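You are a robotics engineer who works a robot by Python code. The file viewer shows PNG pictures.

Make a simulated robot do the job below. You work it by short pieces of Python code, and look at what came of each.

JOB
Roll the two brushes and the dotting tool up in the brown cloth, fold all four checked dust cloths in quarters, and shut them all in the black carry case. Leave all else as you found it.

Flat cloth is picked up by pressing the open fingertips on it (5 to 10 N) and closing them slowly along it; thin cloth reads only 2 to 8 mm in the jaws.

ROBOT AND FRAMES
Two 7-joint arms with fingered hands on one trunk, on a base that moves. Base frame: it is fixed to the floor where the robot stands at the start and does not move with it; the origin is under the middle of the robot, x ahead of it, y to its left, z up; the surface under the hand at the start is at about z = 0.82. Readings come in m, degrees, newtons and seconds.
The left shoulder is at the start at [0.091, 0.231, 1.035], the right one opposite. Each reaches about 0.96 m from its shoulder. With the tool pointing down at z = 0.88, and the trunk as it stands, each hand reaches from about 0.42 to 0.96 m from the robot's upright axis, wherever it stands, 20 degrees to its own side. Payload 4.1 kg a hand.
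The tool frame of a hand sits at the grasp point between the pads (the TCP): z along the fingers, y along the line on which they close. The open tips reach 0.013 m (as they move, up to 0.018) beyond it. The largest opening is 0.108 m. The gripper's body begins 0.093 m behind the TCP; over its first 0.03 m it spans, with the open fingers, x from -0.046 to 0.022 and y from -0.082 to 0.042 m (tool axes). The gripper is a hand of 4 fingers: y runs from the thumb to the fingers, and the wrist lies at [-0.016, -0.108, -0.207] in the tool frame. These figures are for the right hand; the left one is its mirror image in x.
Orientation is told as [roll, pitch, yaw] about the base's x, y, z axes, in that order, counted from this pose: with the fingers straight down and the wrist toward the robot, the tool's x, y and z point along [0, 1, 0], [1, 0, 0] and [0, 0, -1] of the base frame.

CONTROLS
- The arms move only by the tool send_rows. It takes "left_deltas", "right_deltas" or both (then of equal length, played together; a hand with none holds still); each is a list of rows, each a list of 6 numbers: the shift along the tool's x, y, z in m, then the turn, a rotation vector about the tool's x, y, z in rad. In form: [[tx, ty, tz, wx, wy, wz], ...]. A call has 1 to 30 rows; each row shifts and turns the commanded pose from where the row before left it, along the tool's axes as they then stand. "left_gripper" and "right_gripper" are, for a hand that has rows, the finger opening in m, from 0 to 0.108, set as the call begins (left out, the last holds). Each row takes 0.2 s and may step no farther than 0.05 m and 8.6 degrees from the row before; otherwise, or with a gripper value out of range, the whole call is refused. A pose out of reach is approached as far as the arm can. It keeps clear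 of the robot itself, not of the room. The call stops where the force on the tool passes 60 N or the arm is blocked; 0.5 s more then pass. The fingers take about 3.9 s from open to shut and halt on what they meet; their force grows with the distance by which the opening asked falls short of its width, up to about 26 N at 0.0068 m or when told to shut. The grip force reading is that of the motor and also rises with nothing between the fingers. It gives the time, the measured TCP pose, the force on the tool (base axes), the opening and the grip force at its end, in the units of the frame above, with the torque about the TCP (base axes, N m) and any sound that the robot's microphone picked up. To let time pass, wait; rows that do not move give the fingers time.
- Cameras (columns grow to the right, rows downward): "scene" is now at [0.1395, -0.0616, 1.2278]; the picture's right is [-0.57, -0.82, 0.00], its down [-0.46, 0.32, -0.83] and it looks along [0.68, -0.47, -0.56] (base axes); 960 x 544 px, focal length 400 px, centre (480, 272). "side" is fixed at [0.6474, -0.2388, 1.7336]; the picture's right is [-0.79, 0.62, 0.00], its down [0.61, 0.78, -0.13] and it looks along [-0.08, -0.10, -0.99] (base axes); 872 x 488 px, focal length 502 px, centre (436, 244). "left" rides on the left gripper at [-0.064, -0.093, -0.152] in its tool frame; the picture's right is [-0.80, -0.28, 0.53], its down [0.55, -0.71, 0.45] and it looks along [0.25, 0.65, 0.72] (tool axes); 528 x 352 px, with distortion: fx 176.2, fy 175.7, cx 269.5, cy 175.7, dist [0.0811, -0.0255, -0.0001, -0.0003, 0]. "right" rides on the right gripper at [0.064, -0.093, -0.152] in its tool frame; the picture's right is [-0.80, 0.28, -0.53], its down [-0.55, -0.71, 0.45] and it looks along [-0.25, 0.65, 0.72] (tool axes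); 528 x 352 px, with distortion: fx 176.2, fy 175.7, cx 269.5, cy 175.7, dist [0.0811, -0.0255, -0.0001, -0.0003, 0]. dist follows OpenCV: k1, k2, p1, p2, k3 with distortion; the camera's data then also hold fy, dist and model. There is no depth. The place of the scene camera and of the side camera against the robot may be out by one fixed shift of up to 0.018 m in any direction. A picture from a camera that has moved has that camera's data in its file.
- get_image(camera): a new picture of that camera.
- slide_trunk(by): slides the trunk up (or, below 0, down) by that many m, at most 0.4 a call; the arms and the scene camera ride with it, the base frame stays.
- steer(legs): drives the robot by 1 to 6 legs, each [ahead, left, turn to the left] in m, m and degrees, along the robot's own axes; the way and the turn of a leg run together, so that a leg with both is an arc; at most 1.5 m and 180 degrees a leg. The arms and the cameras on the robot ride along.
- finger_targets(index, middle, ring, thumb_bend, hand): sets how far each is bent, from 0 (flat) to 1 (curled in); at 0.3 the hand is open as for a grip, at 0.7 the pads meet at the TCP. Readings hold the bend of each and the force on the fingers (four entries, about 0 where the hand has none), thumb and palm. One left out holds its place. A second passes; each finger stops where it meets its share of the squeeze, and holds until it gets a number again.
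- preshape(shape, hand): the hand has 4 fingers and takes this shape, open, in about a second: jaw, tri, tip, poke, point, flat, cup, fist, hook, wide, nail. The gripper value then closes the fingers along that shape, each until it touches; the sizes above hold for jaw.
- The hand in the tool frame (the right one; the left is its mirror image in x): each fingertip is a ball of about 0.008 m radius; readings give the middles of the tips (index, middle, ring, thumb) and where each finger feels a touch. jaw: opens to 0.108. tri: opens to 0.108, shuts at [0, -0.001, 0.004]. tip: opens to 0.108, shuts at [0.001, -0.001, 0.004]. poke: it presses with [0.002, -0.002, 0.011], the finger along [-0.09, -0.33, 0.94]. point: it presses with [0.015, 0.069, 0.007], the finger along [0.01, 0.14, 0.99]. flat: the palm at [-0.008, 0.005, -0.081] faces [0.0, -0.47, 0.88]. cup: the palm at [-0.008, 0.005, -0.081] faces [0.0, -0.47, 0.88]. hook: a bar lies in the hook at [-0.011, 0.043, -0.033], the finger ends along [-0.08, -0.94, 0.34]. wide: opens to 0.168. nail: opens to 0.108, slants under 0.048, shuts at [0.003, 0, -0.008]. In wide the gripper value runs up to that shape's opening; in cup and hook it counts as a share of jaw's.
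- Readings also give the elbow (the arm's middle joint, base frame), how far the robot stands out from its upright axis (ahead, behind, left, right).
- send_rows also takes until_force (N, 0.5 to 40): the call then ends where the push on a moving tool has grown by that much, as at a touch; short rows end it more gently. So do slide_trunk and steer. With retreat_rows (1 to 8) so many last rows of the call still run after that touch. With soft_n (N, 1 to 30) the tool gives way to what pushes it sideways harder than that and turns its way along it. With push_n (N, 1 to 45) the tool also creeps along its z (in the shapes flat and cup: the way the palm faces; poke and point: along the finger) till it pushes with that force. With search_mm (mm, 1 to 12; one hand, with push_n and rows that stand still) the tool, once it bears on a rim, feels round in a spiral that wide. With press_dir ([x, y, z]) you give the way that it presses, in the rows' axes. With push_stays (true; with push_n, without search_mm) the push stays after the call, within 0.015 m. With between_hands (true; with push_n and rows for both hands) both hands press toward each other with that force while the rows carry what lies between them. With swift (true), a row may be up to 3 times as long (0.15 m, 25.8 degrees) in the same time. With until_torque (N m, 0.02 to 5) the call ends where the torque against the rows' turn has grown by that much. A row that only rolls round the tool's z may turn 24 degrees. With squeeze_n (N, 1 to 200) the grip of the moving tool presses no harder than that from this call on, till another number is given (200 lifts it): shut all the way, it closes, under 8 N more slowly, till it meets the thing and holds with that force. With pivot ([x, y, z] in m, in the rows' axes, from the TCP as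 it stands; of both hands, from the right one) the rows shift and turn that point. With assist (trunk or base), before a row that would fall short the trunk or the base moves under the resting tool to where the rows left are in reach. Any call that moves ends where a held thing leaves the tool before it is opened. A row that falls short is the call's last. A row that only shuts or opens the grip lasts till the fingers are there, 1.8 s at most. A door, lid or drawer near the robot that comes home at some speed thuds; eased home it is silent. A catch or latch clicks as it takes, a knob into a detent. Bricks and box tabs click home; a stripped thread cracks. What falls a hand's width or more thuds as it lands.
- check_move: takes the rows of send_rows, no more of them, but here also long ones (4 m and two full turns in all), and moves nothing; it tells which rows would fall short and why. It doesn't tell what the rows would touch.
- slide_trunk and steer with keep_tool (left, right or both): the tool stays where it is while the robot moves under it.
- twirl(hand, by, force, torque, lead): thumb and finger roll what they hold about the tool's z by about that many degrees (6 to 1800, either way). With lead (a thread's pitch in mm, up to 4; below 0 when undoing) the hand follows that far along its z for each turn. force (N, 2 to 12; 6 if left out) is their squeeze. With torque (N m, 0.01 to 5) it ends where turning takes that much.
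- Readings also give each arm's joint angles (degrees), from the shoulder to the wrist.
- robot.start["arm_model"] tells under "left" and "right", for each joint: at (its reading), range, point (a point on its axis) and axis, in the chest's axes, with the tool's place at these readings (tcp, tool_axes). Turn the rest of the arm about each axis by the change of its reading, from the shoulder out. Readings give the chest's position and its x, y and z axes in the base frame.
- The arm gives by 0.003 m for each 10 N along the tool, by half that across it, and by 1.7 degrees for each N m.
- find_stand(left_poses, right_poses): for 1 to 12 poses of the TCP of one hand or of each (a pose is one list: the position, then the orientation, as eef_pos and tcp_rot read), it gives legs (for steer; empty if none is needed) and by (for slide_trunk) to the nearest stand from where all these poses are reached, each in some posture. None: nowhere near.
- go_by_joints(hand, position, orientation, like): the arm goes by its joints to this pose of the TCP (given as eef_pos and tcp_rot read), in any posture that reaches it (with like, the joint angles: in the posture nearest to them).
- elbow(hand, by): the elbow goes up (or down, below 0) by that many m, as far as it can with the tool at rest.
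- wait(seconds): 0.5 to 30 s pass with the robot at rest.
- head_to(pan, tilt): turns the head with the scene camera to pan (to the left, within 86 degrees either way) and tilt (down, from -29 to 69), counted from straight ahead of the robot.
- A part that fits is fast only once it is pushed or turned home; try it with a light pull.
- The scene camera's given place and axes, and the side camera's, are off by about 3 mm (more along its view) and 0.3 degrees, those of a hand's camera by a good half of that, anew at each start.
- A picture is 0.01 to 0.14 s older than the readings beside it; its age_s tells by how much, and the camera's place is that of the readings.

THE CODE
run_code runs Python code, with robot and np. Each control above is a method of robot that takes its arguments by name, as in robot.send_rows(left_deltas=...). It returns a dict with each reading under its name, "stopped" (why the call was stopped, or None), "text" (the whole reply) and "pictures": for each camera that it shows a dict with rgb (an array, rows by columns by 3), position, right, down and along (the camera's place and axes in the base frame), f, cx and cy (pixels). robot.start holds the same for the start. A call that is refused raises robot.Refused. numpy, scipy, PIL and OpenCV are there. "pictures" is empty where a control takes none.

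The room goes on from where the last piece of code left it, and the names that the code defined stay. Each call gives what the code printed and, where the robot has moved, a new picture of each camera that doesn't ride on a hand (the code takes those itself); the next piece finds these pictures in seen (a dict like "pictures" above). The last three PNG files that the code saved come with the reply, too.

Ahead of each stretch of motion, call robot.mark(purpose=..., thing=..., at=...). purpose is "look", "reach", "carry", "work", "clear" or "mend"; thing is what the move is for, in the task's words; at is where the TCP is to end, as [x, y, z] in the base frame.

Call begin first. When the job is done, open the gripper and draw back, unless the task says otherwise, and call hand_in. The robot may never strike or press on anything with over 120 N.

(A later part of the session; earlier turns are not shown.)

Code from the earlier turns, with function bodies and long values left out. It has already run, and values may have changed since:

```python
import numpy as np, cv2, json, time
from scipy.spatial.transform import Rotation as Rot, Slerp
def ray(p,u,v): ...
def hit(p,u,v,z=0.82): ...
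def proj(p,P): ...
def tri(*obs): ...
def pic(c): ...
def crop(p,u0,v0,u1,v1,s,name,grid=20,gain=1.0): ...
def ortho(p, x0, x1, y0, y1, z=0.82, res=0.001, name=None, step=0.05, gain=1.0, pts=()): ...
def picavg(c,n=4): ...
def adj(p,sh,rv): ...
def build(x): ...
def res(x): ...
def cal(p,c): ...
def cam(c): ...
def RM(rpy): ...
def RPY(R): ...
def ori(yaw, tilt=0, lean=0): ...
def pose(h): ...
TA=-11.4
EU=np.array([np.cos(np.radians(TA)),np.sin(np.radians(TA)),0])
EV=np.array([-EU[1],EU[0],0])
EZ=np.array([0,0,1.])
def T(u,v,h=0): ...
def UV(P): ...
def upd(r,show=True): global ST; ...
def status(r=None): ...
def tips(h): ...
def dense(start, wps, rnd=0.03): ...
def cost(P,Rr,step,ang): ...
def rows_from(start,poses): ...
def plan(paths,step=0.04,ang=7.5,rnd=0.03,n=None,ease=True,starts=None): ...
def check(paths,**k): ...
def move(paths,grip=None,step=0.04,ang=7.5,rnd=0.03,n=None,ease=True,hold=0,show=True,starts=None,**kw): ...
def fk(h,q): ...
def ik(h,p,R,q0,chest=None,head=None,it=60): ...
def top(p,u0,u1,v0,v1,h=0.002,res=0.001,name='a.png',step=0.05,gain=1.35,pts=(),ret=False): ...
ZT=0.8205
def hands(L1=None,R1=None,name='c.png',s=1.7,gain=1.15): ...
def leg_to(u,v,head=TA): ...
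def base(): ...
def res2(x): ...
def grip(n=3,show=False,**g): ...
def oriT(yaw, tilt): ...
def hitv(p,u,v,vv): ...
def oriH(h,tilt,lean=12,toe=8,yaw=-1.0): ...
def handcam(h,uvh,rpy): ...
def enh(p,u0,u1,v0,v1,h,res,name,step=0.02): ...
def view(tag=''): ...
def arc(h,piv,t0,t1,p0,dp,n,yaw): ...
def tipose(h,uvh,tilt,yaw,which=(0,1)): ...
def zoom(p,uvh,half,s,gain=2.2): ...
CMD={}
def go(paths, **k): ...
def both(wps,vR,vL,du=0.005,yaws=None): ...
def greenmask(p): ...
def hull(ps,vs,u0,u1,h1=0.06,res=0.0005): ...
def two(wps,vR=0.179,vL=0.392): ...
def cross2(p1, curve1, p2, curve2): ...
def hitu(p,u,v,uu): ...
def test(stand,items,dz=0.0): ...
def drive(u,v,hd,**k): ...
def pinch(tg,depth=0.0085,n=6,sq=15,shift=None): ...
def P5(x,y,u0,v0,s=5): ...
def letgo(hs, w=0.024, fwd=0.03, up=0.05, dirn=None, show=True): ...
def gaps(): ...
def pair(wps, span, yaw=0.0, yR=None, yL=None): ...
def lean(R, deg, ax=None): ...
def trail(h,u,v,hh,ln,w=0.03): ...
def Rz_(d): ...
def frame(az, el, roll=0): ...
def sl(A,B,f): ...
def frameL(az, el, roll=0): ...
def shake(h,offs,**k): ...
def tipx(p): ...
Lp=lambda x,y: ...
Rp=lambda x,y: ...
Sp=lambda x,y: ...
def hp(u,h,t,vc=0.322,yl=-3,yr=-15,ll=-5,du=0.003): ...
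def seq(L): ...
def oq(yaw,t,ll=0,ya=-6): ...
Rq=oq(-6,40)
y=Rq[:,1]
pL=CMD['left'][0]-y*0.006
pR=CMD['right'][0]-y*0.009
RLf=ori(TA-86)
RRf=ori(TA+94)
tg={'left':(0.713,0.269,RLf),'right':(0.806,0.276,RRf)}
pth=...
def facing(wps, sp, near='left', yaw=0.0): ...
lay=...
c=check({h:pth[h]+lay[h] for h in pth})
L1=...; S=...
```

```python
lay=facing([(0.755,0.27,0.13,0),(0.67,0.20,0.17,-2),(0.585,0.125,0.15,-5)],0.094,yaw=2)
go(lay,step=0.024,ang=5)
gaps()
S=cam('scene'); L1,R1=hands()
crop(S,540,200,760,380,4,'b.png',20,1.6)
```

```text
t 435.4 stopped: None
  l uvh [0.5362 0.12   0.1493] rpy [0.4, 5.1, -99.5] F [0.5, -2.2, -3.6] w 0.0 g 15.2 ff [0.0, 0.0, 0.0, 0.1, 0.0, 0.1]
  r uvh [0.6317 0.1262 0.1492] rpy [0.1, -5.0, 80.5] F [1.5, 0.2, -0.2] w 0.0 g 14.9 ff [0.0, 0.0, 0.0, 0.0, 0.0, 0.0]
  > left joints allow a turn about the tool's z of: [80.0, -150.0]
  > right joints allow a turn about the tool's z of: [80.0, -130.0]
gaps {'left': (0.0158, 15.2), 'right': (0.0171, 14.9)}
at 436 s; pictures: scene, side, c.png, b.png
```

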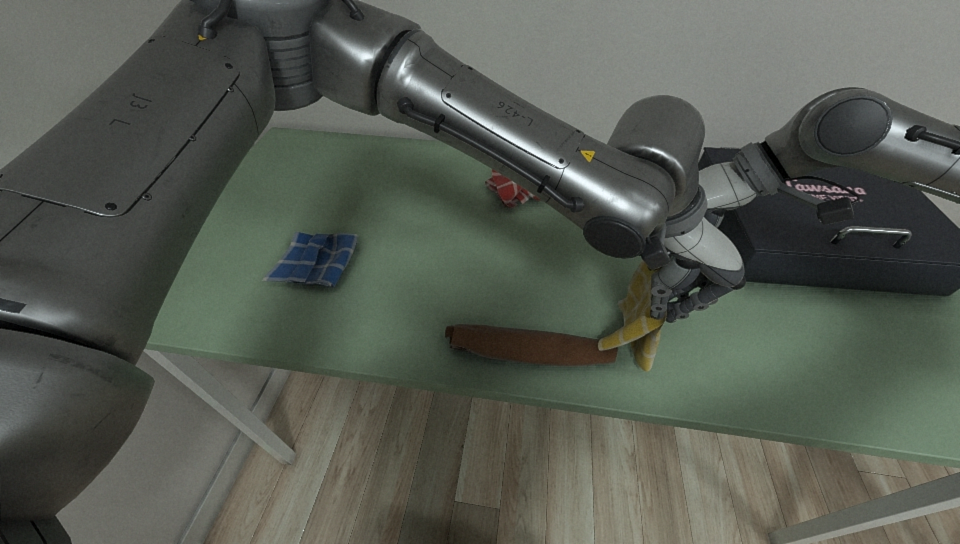

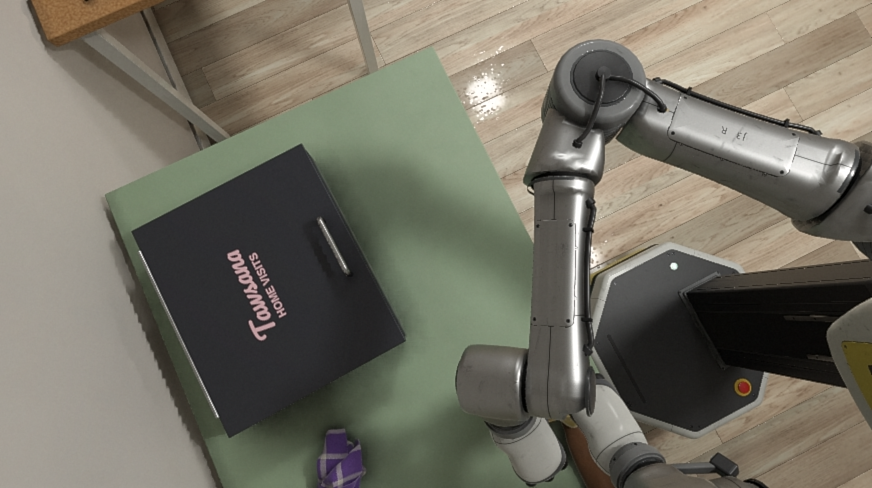

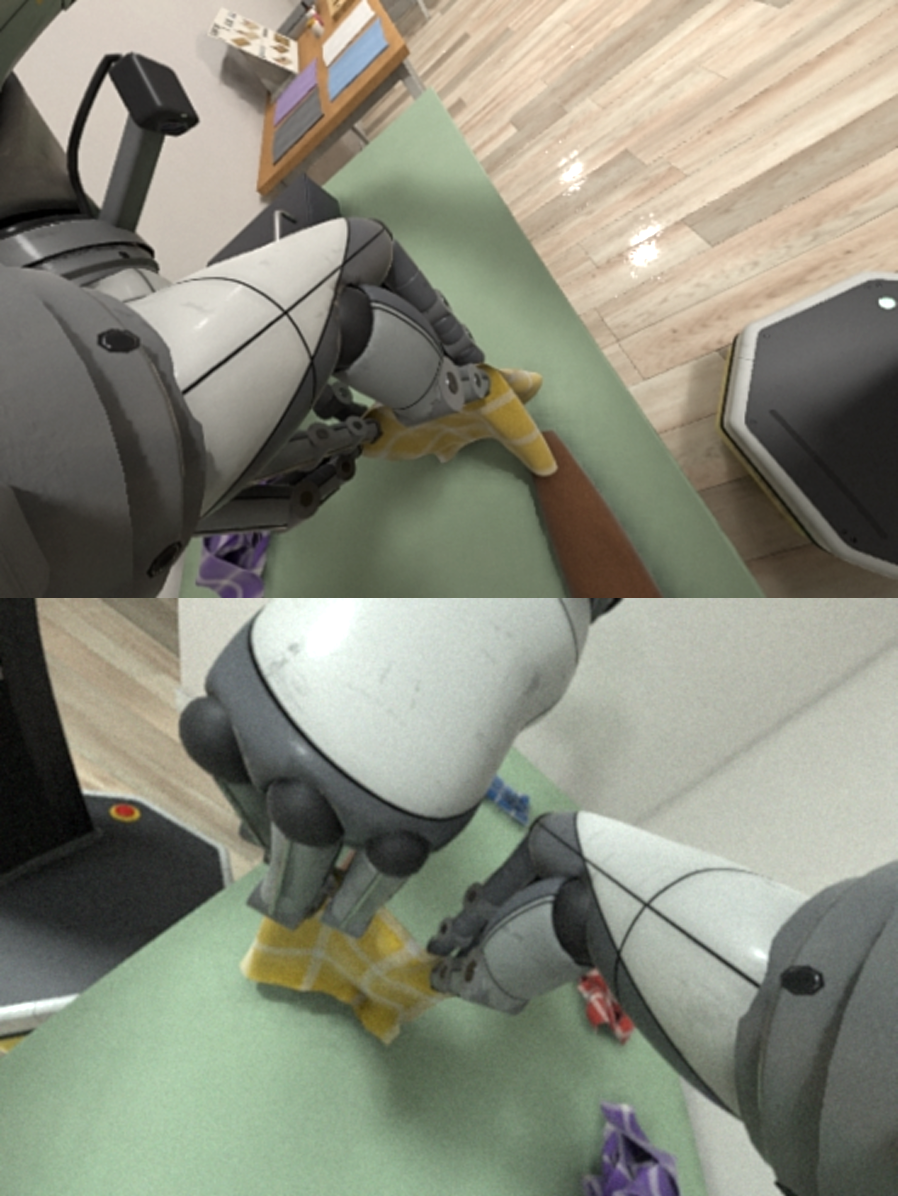

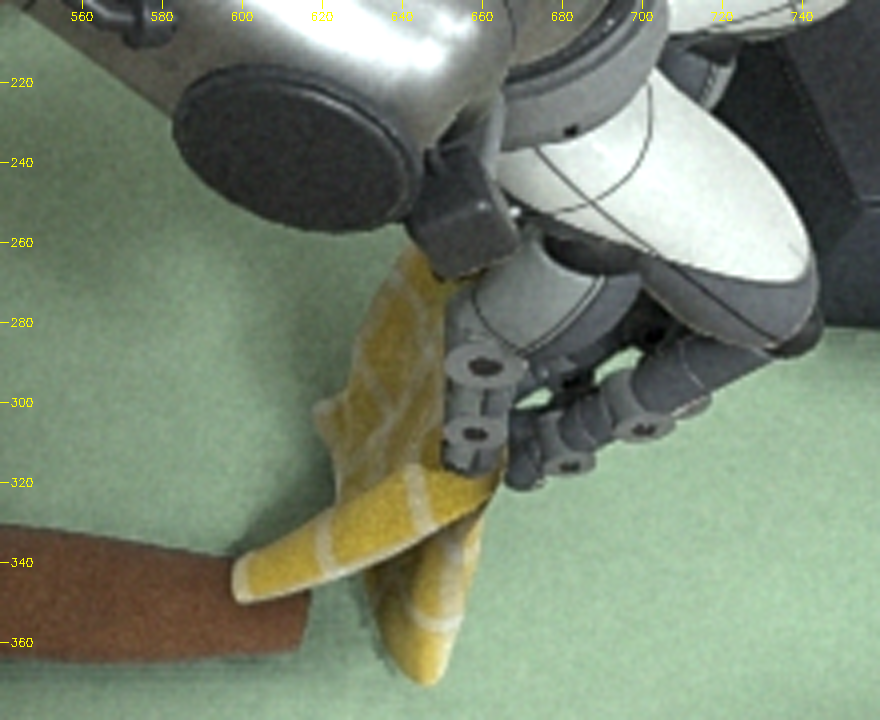

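```python
status()
L1,R1=hands()
s=cam('scene'); sd=cam('side')
from PIL import Image
Image.fromarray(s['rgb']).save('a.png'); Image.fromarray(sd['rgb']).save('b.png')
```

```text
t 435.4 stopped: None
  l uvh [0.5362 0.12   0.1493] rpy [0.4, 5.1, -99.5] F [0.5, -2.2, -3.6] w 0.0 g 15.2 ff [0.0, 0.0, 0.0, 0.1, 0.0, 0.1]
  r uvh [0.6317 0.1262 0.1492] rpy [0.1, -5.0, 80.5] F [1.5, 0.2, -0.2] w 0.0 g 14.9 ff [0.0, 0.0, 0.0, 0.0, 0.0, 0.0]
  > left joints allow a turn about the tool's z of: [80.0, -150.0]
  > right joints allow a turn about the tool's z of: [80.0, -130.0]
at 436 s; pictures: c.png, a.png, b.png
```

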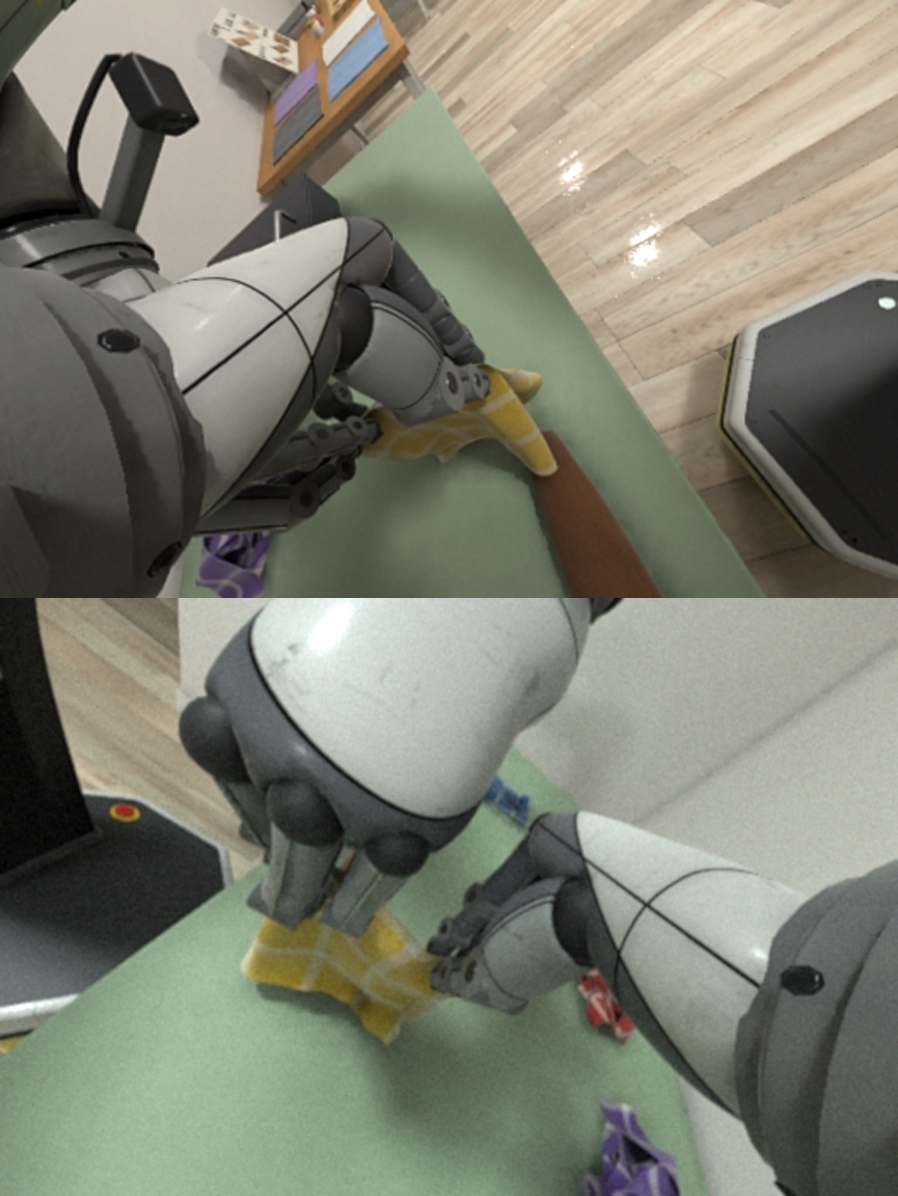

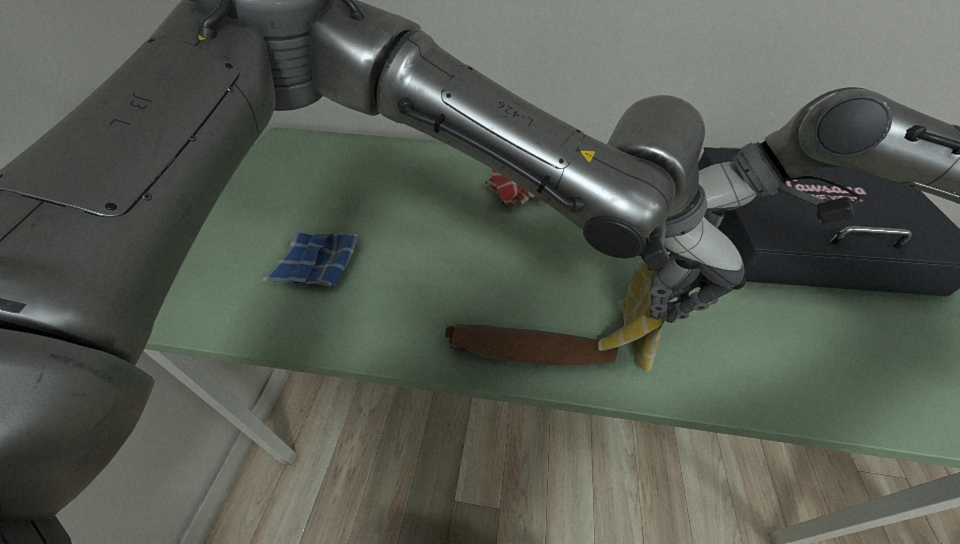

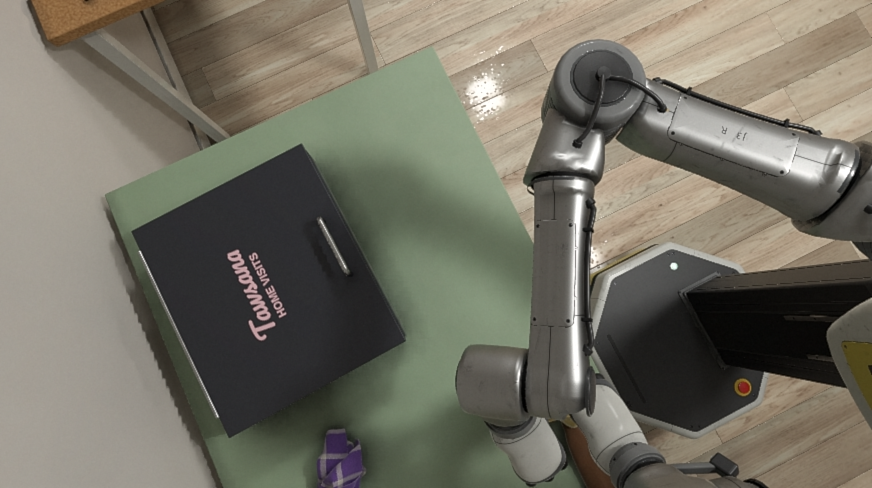

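```python
crop(s,570,240,750,390,5,'a.png',gain=1.7)
crop(L1,200,190,350,300,6,'b.png',gain=1.2)
crop(R1,130,160,280,280,6,'c.png',gain=1.2)
```

```text
at 436 s; pictures: a.png, b.png, c.png
```

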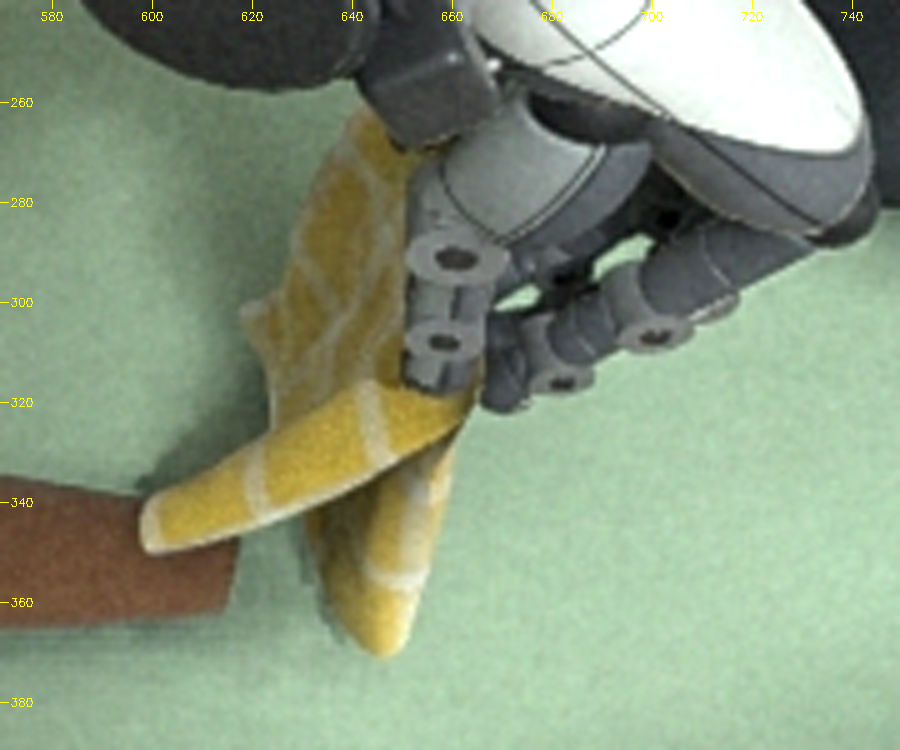

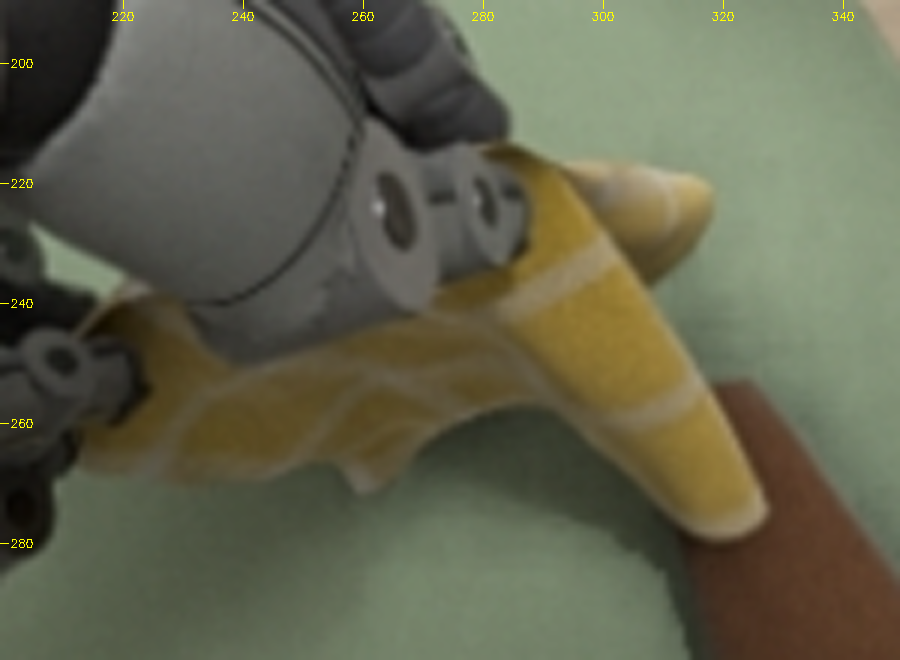

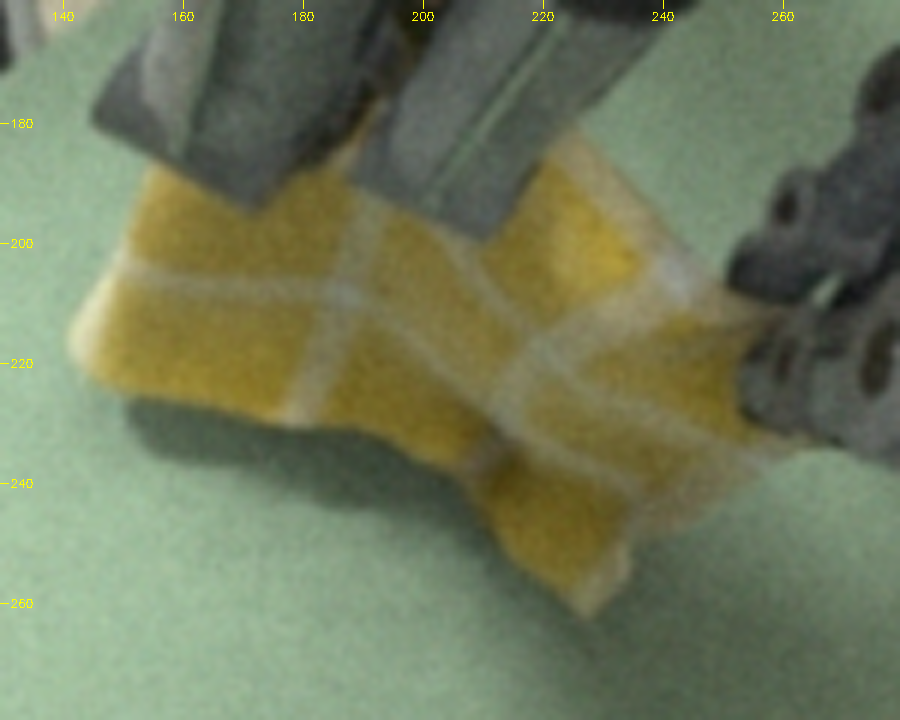

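```python
def tr(*o):
    X,e=tri(*o); print(np.round(UV(X),3),np.round(e,4)); return UV(X)
tr((s,*P5(150,528,570,240)),(L1,*P5(735,525,200,190,6)))
tr((s,*P5(385,650,570,240)),(L1,*P5(705,195,200,190,6)),(R1,*P5(80,340,130,160,6)))
tr((s,*P5(245,312,570,240)),(L1,*P5(365,488,200,190,6)))
print(UV(hit(R1,*P5(590,612,130,160,6),ZT+0.02)))
```

```text
[0.548 0.184 0.038] [0.0004 0.0004]
[0.525 0.112 0.02 ] [0.0014 0.0017 0.0007]
[0.651 0.141 0.018] [0.0011 0.0011]
[0.6548 0.1103 0.02  ]
at 436 s; pictures: none, as the robot has not moved
```

```python
pth=facing([(0.582,0.105,0.138,-8),(0.578,0.07,0.117,-12),(0.575,0.03,0.083,-16)],0.094,yaw=1)
pth2=facing([(0.582,0.105,0.138,-8),(0.578,0.07,0.117,-12),(0.575,0.03,0.083,-16),(0.573,-0.005,0.05,-20),(0.572,-0.035,0.026,-22)],0.094,yaw=1)
print(check(pth2)['text'][:200])
robot.mark(purpose='work',thing='yellow checked dust cloth',at=list(T(0.62,-0.035,0.026)))
go(pth,step=0.012)
s=cam('scene'); L1,R1=hands()
x,y=[int(a) for a in proj(s,T(0.57,0.07,0.04))]
crop(s,x-90,y-75,x+90,y+75,5,'a.png',gain=1.7)
```

```text
7 rows: left hand would fall short: row 6 (row 6: the arm would meet the robot's body; short by 0.011 m and 1.0 degrees; no clear posture reaches the last pose from here; it does with the base 0.0 m ahead and -0.1 to the left; it does with the tool turned by [-12.0, -8.0, -4.0] degrees about the base axes; with assist the robot looks for a place from which the rows are in reach)
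left fingertips at the last pose, as now bent (base frame): [[0.504, -0.137, 0.841], [0.518, -0.14, 0.842], [0.536, -0.143, 0.844], [0.511, -0.123, 0.848]]
right fingertips at the last pose, as now bent (base frame): [[0.592, -0.151, 0.843], [0.612, -0.151, 0.843], [0.628, -0.16, 0.847], [0.6, -0.165, 0.838]]
left hand would fall short: row 6 (row 6: the arm would meet the robot's body; short by 0.011 m and 1.0 degrees; no clear posture reaches the last pose from here; it does with the base 0.0 m ahead and
t 438.4 stopped: None
  l uvh [0.5266 0.0262 0.0812] rpy [0.1, 16.4, -100.5] F [-1.0, -1.2, -3.6] w 0.0 g 15.0 ff [0.1, 0.0, 0.1, 0.0, 0.1, 0.0]
  r uvh [0.6223 0.0312 0.0818] rpy [0.2, -16.1, 79.4] F [3.5, -0.5, -1.6] w 0.0 g 14.6 ff [0.0, 0.0, 0.0, 0.1, 0.0, 0.0]
  > left joints allow a turn about the tool's z of: [50.0, -50.0]
  > right joints allow a turn about the tool's z of: [40.0, -130.0]
at 440 s; pictures: scene, side, c.png, a.png
```

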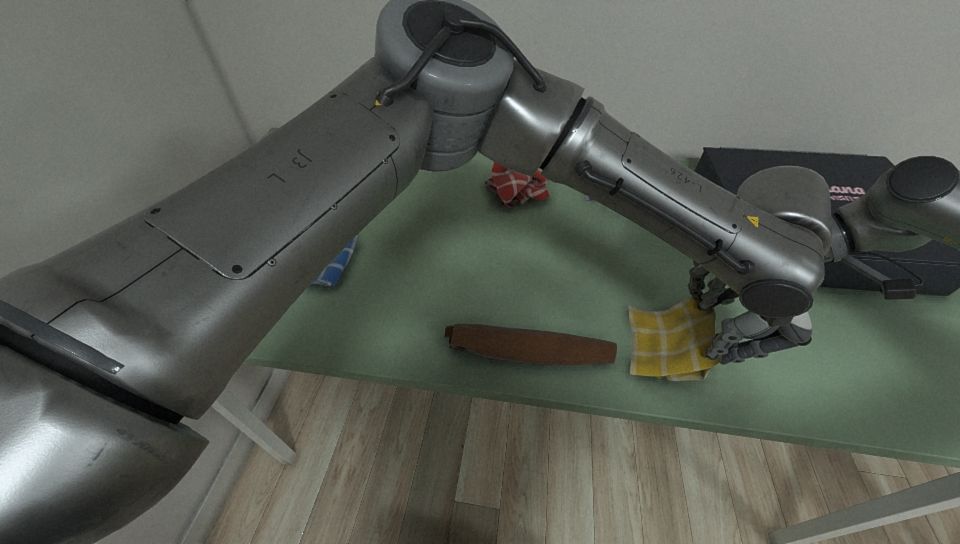

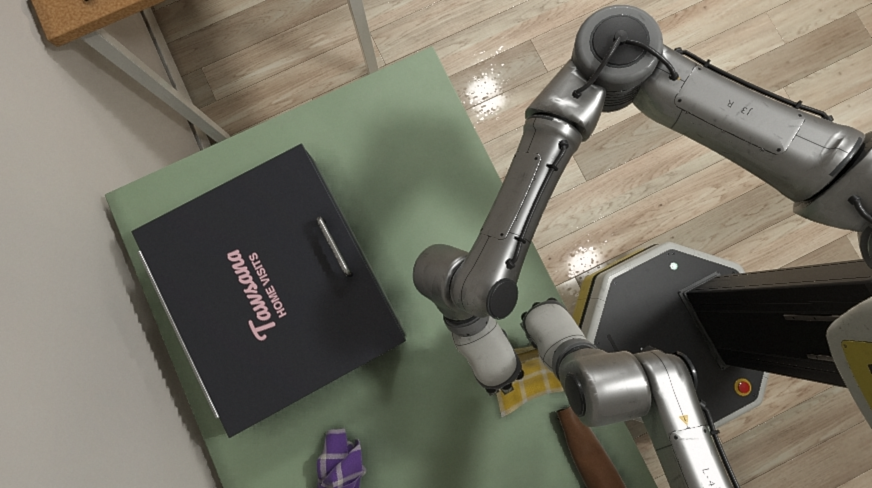

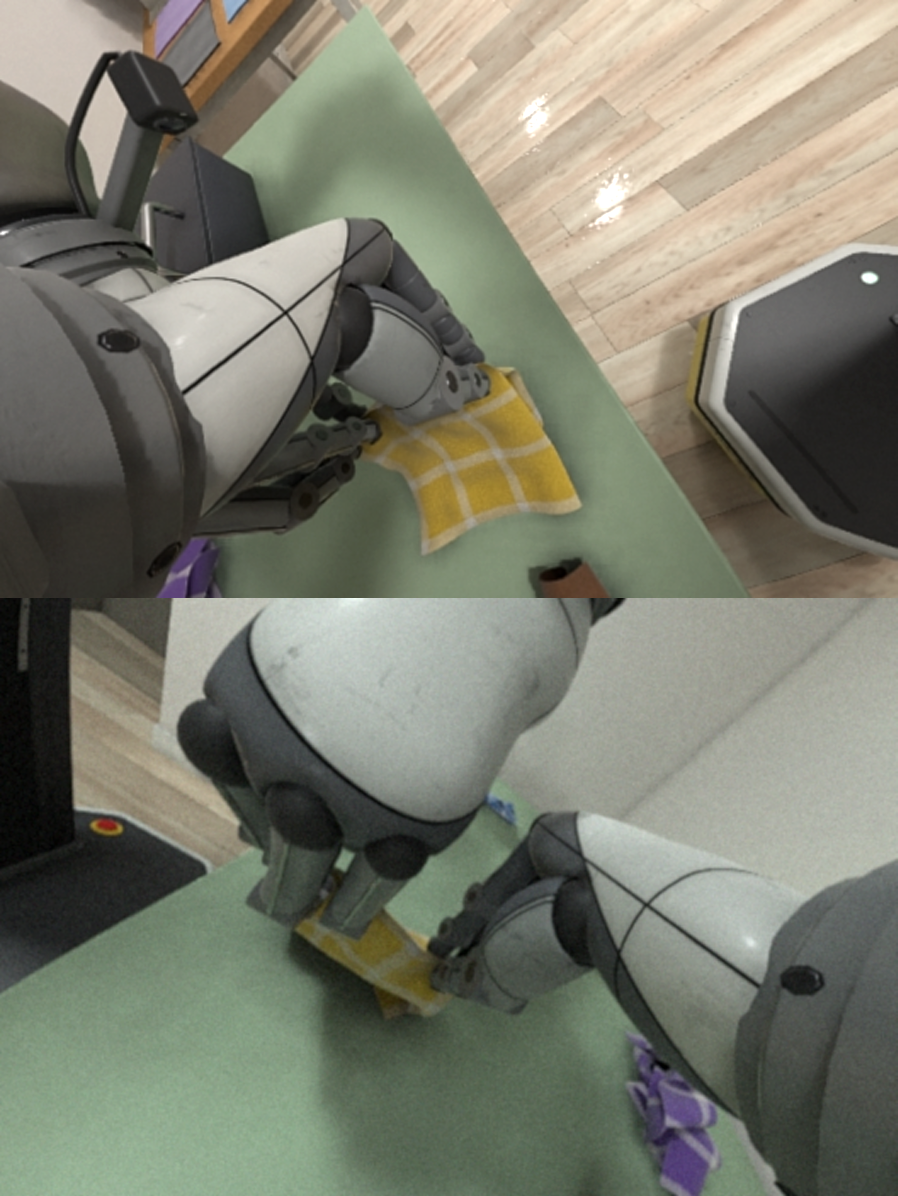

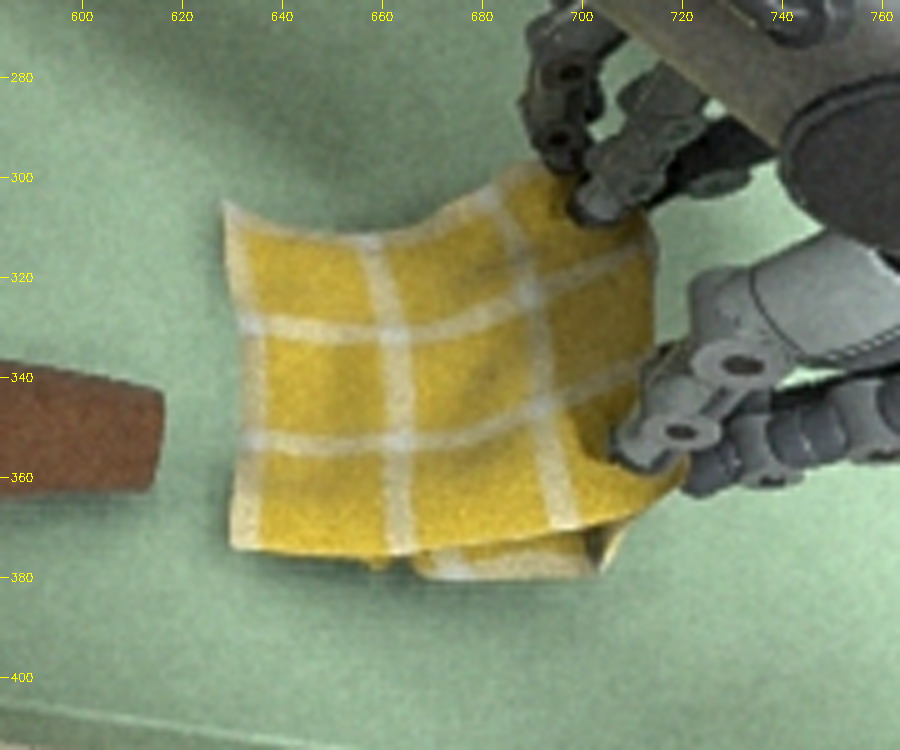

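```python
pth=facing([(0.576,0.0,0.052,-18),(0.577,-0.022,0.026,-20)],0.093,yaw=1)
t=check(pth)['text']; print(t[:200])
if 'every row' in t:
    go(pth,step=0.012)
s=cam('scene'); L1,R1=hands()
x,y=[int(a) for a in proj(s,T(0.57,0.04,0.02))]
crop(s,x-90,y-75,x+90,y+75,5,'a.png',gain=1.7)
```

```text
2 rows: every row is in reach
left fingertips at the last pose, as now bent (base frame): [[0.513, -0.126, 0.842], [0.526, -0.127, 0.843], [0.544, -0.132, 0.845], [0.519, -0.112, 0.849]]
right fingertips at the last pose, as now bent (base frame): [[0.598, -0.14, 0.844], [0.618, -0.141, 0.844], [0.634, -0.149, 0.847], [0.605, -0.155, 0.839]]
every row is in reach
left fingertips at the last pose, as now bent (base frame): [[0.513, -0.126, 0.842], [0.526, -0.127, 0.843], [0.544, -0.132, 0.845], [0.519, -0.112, 0.849]]
right fingertips at t
t 445.4 stopped: None
  l uvh [ 0.5297 -0.0248  0.0243] rpy [0.2, 20.3, -100.4] F [-2.0, -3.5, -3.4] w 0.0 g 15.2 ff [0.0, 0.0, 0.0, 0.0, 0.0, 0.0]
  r uvh [ 0.6235 -0.0206  0.0253] rpy [-0.1, -20.0, 79.5] F [2.3, -0.9, -1.6] w 0.0 g 14.9 ff [0.1, 0.0, 0.1, 0.0, 0.0, 0.1]
  > left joints allow a turn about the tool's z of: [0.0, -10.0]
  > right joints allow a turn about the tool's z of: [50.0, -110.0]
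at 445 s; pictures: scene, side, c.png, a.png
```

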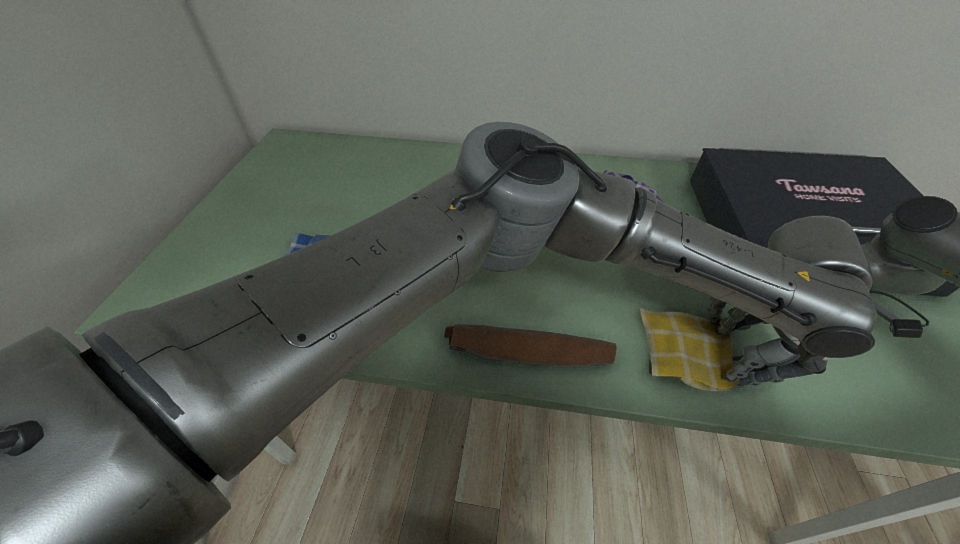

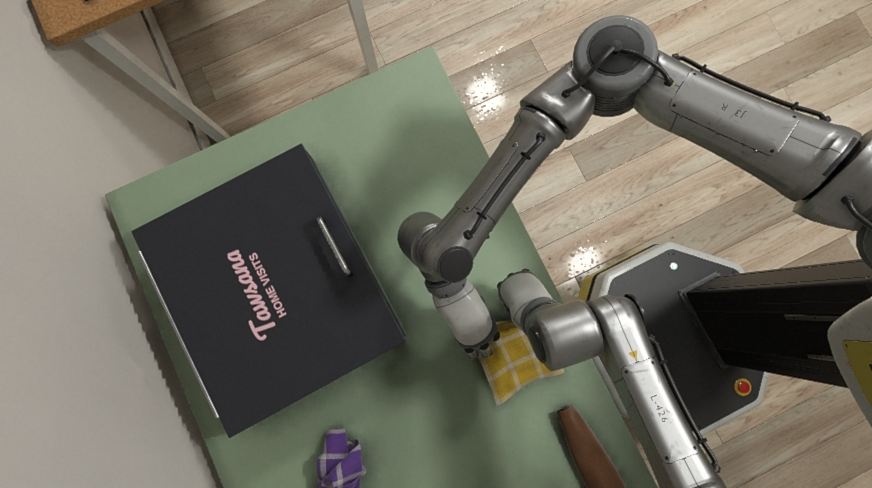

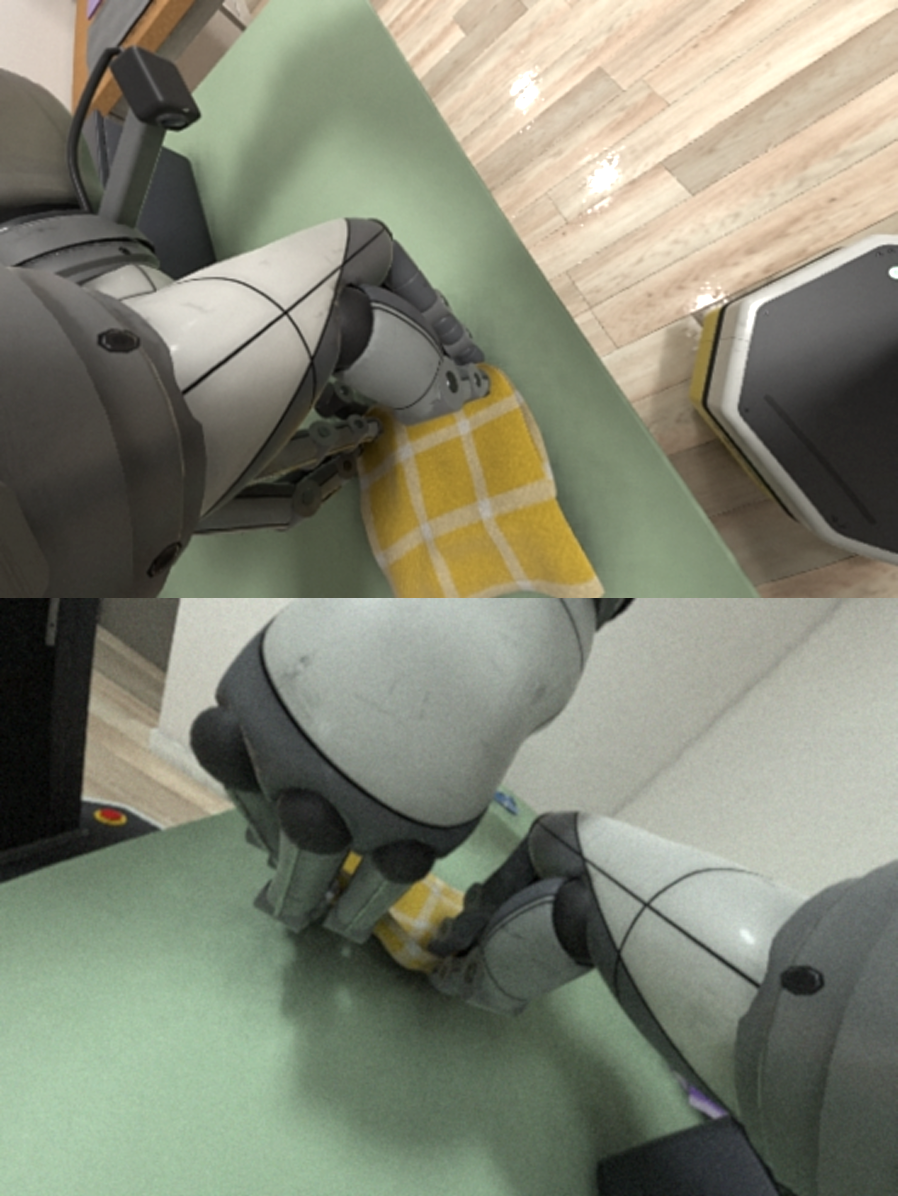

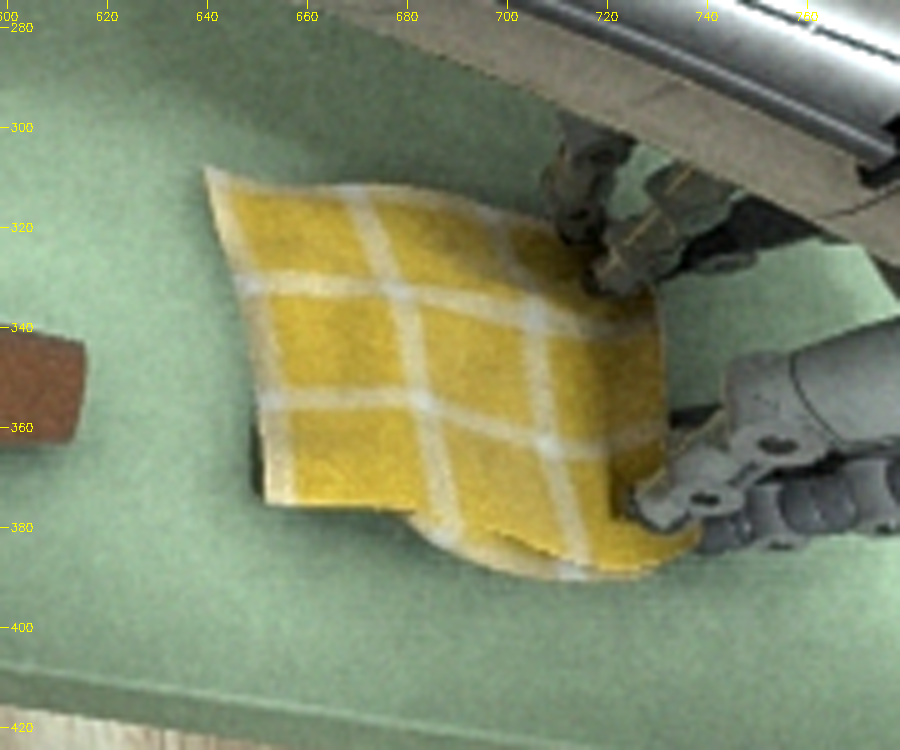

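```python
robot.mark(purpose='clear',thing='yellow checked dust cloth',at=list(T(0.58,-0.02,0.09)))
a={};b={}
for h in ('left','right'):
    p,R=CMD[h]; a[h]=[(p+EZ*0.001,R)]
    b[h]=[(p-EV*0.008+EZ*0.022,R),(p-EV*0.004+EZ*0.065+EU*(0.0 if h=='left' else 0.015),lean(R,8))]
print(check(b)['text'][:160])
go(a,n=5,ease=False,grip={'left':0.026,'right':0.026},show=False)
go(b,step=0.015,rnd=0.015)
s=cam('scene'); L1,R1=hands()
x,y=[int(a) for a in proj(s,T(0.57,0.04,0.02))]
crop(s,x-90,y-75,x+90,y+75,5,'a.png',gain=1.7)
```

```text
2 rows: every row is in reach
left fingertips at the last pose, as now bent (base frame): [[0.511, -0.131, 0.907], [0.524, -0.132, 0.907], [0.542, -0.137, 0.91], [0.517, -0.116, 0.911]]
right fingertips at the last pose, as now bent (base frame): [[0.612, -0.147, 0.908], [0.632, -0.148, 0.908], [0.648, -0.156, 0.912], [0.619, -0.163, 0.905]]
every row is in reach
left fingertips at the last pose, as now bent (base frame): [[0.511, -0.131, 0.907], [0.524, -0.132, 0.907], [0.542, -0.137, 0.91], [0.517
t 448.9 stopped: None
  l uvh [ 0.5293 -0.0294  0.0891] rpy [0.0, 12.3, -100.5] F [-2.4, -2.0, -4.0] w 0.0273 g 0.1 ff [0.1, 0.0, 0.0, 0.0, 0.0, 0.0]
  r uvh [ 0.6381 -0.0247  0.0909] rpy [0.4, -12.0, 79.3] F [2.6, -0.5, -2.6] w 0.0276 g 0.1 ff [0.1, 0.1, 0.1, 0.1, 0.0, 0.1]
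  > left joints allow a turn about the tool's z of: [30.0, -40.0]
  > right joints allow a turn about the tool's z of: [50.0, -130.0]
at 449 s; pictures: scene, side, c.png, a.png
```

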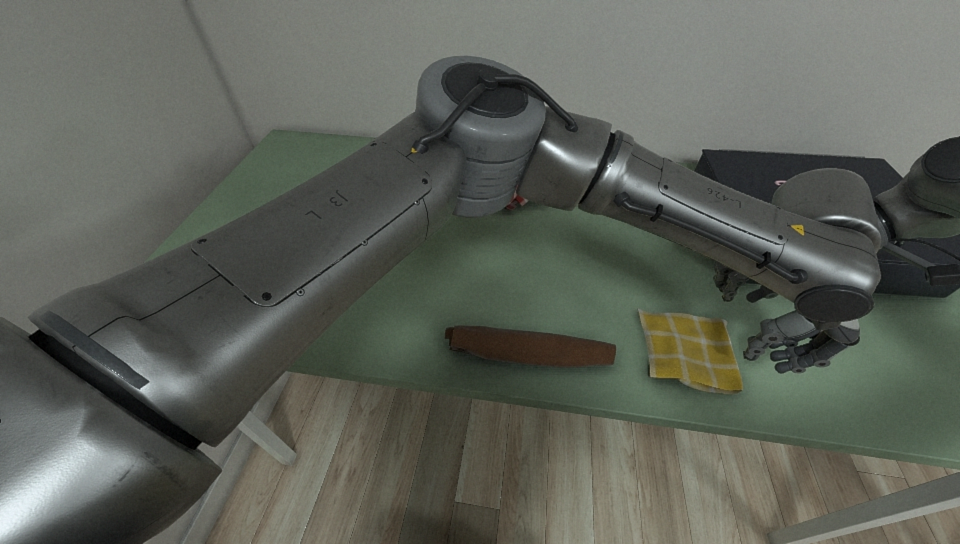

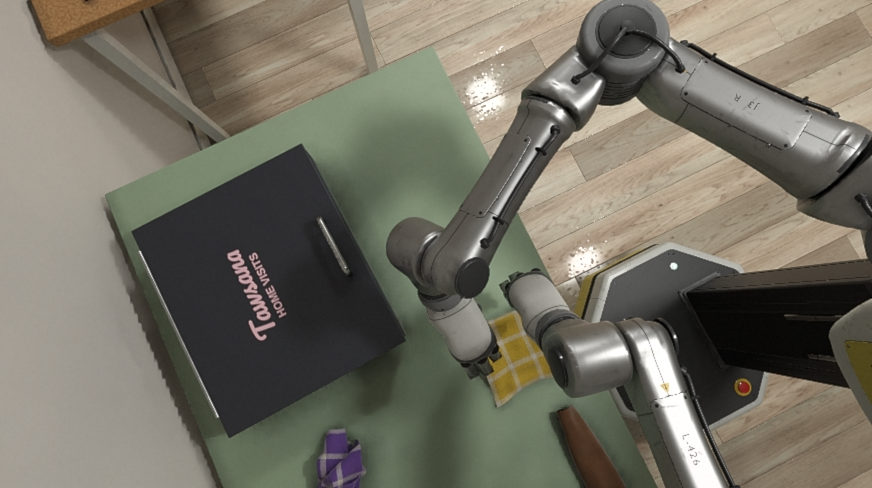

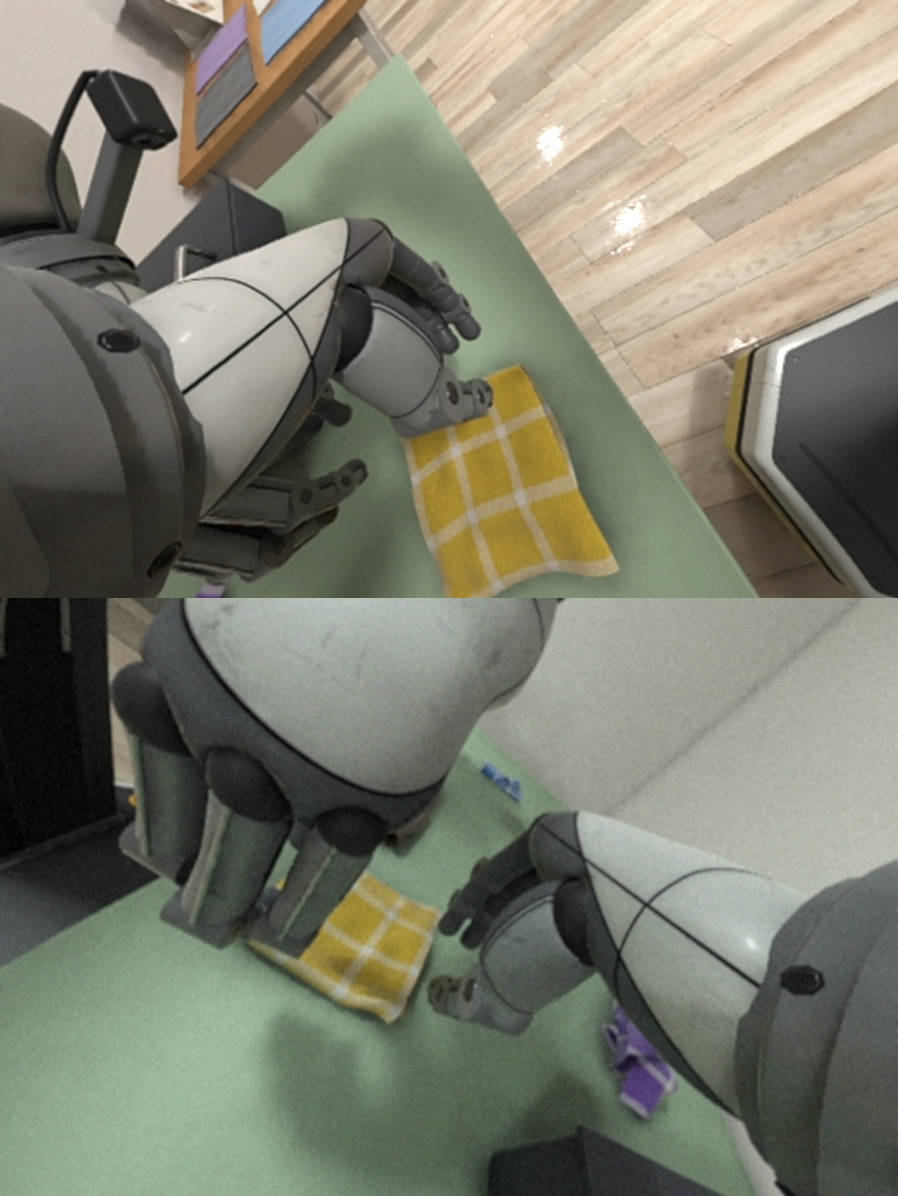

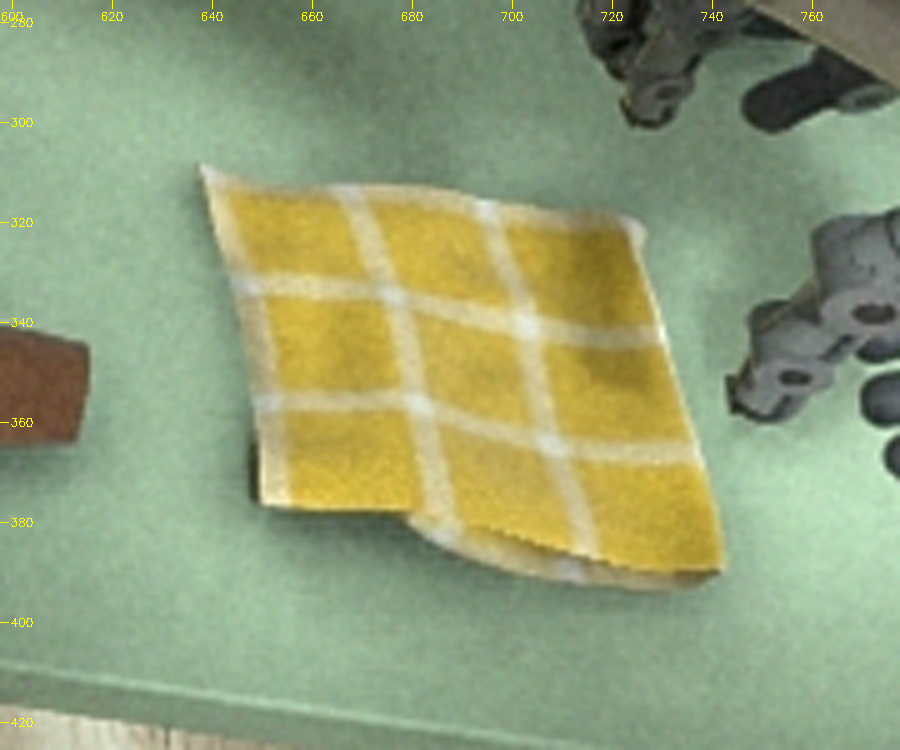

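```python
pth={'left':[(T(0.55,0.12,0.13),ori(TA-70)),(T(0.68,0.33,0.13),ori(TA-30)),(T(0.86,0.44,0.09),ori(TA+0,-5))],
     'right':[(T(0.68,-0.015,0.135),ori(TA+75)),(T(0.76,0.05,0.135),ori(TA+50)),(T(0.85,0.15,0.11),ori(TA+25,-5))]}
t=check(pth)['text']; print(t[:200])
robot.mark(purpose='reach',thing='red checked dust cloth',at=list(T(0.86,0.44,0.09)))
if 'every row' in t: go(pth,grip={'left':0.035,'right':0.03},rnd=0.06)
s=cam('scene'); sd=cam('side'); L1,R1=hands()
Image.fromarray(np.vstack([np.hstack([zoom(s,(0.96,0.33,0.02),50,5,1.6),zoom(L1,(0.96,0.33,0.02),62,500/124,1.2)]),np.hstack([zoom(R1,(0.96,0.33,0.02),50,5,1.2),zoom(R1,(0.95,0.09,0.02),62,500/124,1.2)])])).save('a.png')
```

```text
17 rows: every row is in reach
left fingertips at the last pose, as now bent (base frame): [[0.947, 0.251, 0.909], [0.951, 0.269, 0.909], [0.954, 0.287, 0.912], [0.908, 0.268, 0.907]]
right fingertips at the last pose, as now bent (base frame): [[0.882, -0.006, 0.929], [0.886, -0.025, 0.929], [0.89, -0.041, 0.933], [0.842, -0.026, 0.926]]
every row is in reach
left fingertips at the last pose, as now bent (base frame): [[0.947, 0.251, 0.909], [0.951, 0.269, 0.909], [0.954, 0.287, 0.912], [0.908, 0.268, 0.907]]
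right fingertips at the l
t 453.4 stopped: None
  l uvh [0.8573 0.4382 0.0923] rpy [0.2, -5.1, -11.4] F [-1.0, -0.8, 0.3] w 0.0357 g 0.0 ff [0.0, 0.1, 0.0, 0.1, 0.0, 0.1]
  r uvh [0.8501 0.1512 0.1095] rpy [0.0, -5.0, 13.5] F [0.9, -0.8, -0.1] w 0.031 g 0.2 ff [0.1, 0.0, 0.1, 0.1, 0.0, 0.0]
  > left joints allow a turn about the tool's z of: [40.0, -100.0]
  > right joints allow a turn about the tool's z of: [140.0, -80.0]
at 453 s; pictures: scene, side, c.png, a.png
```

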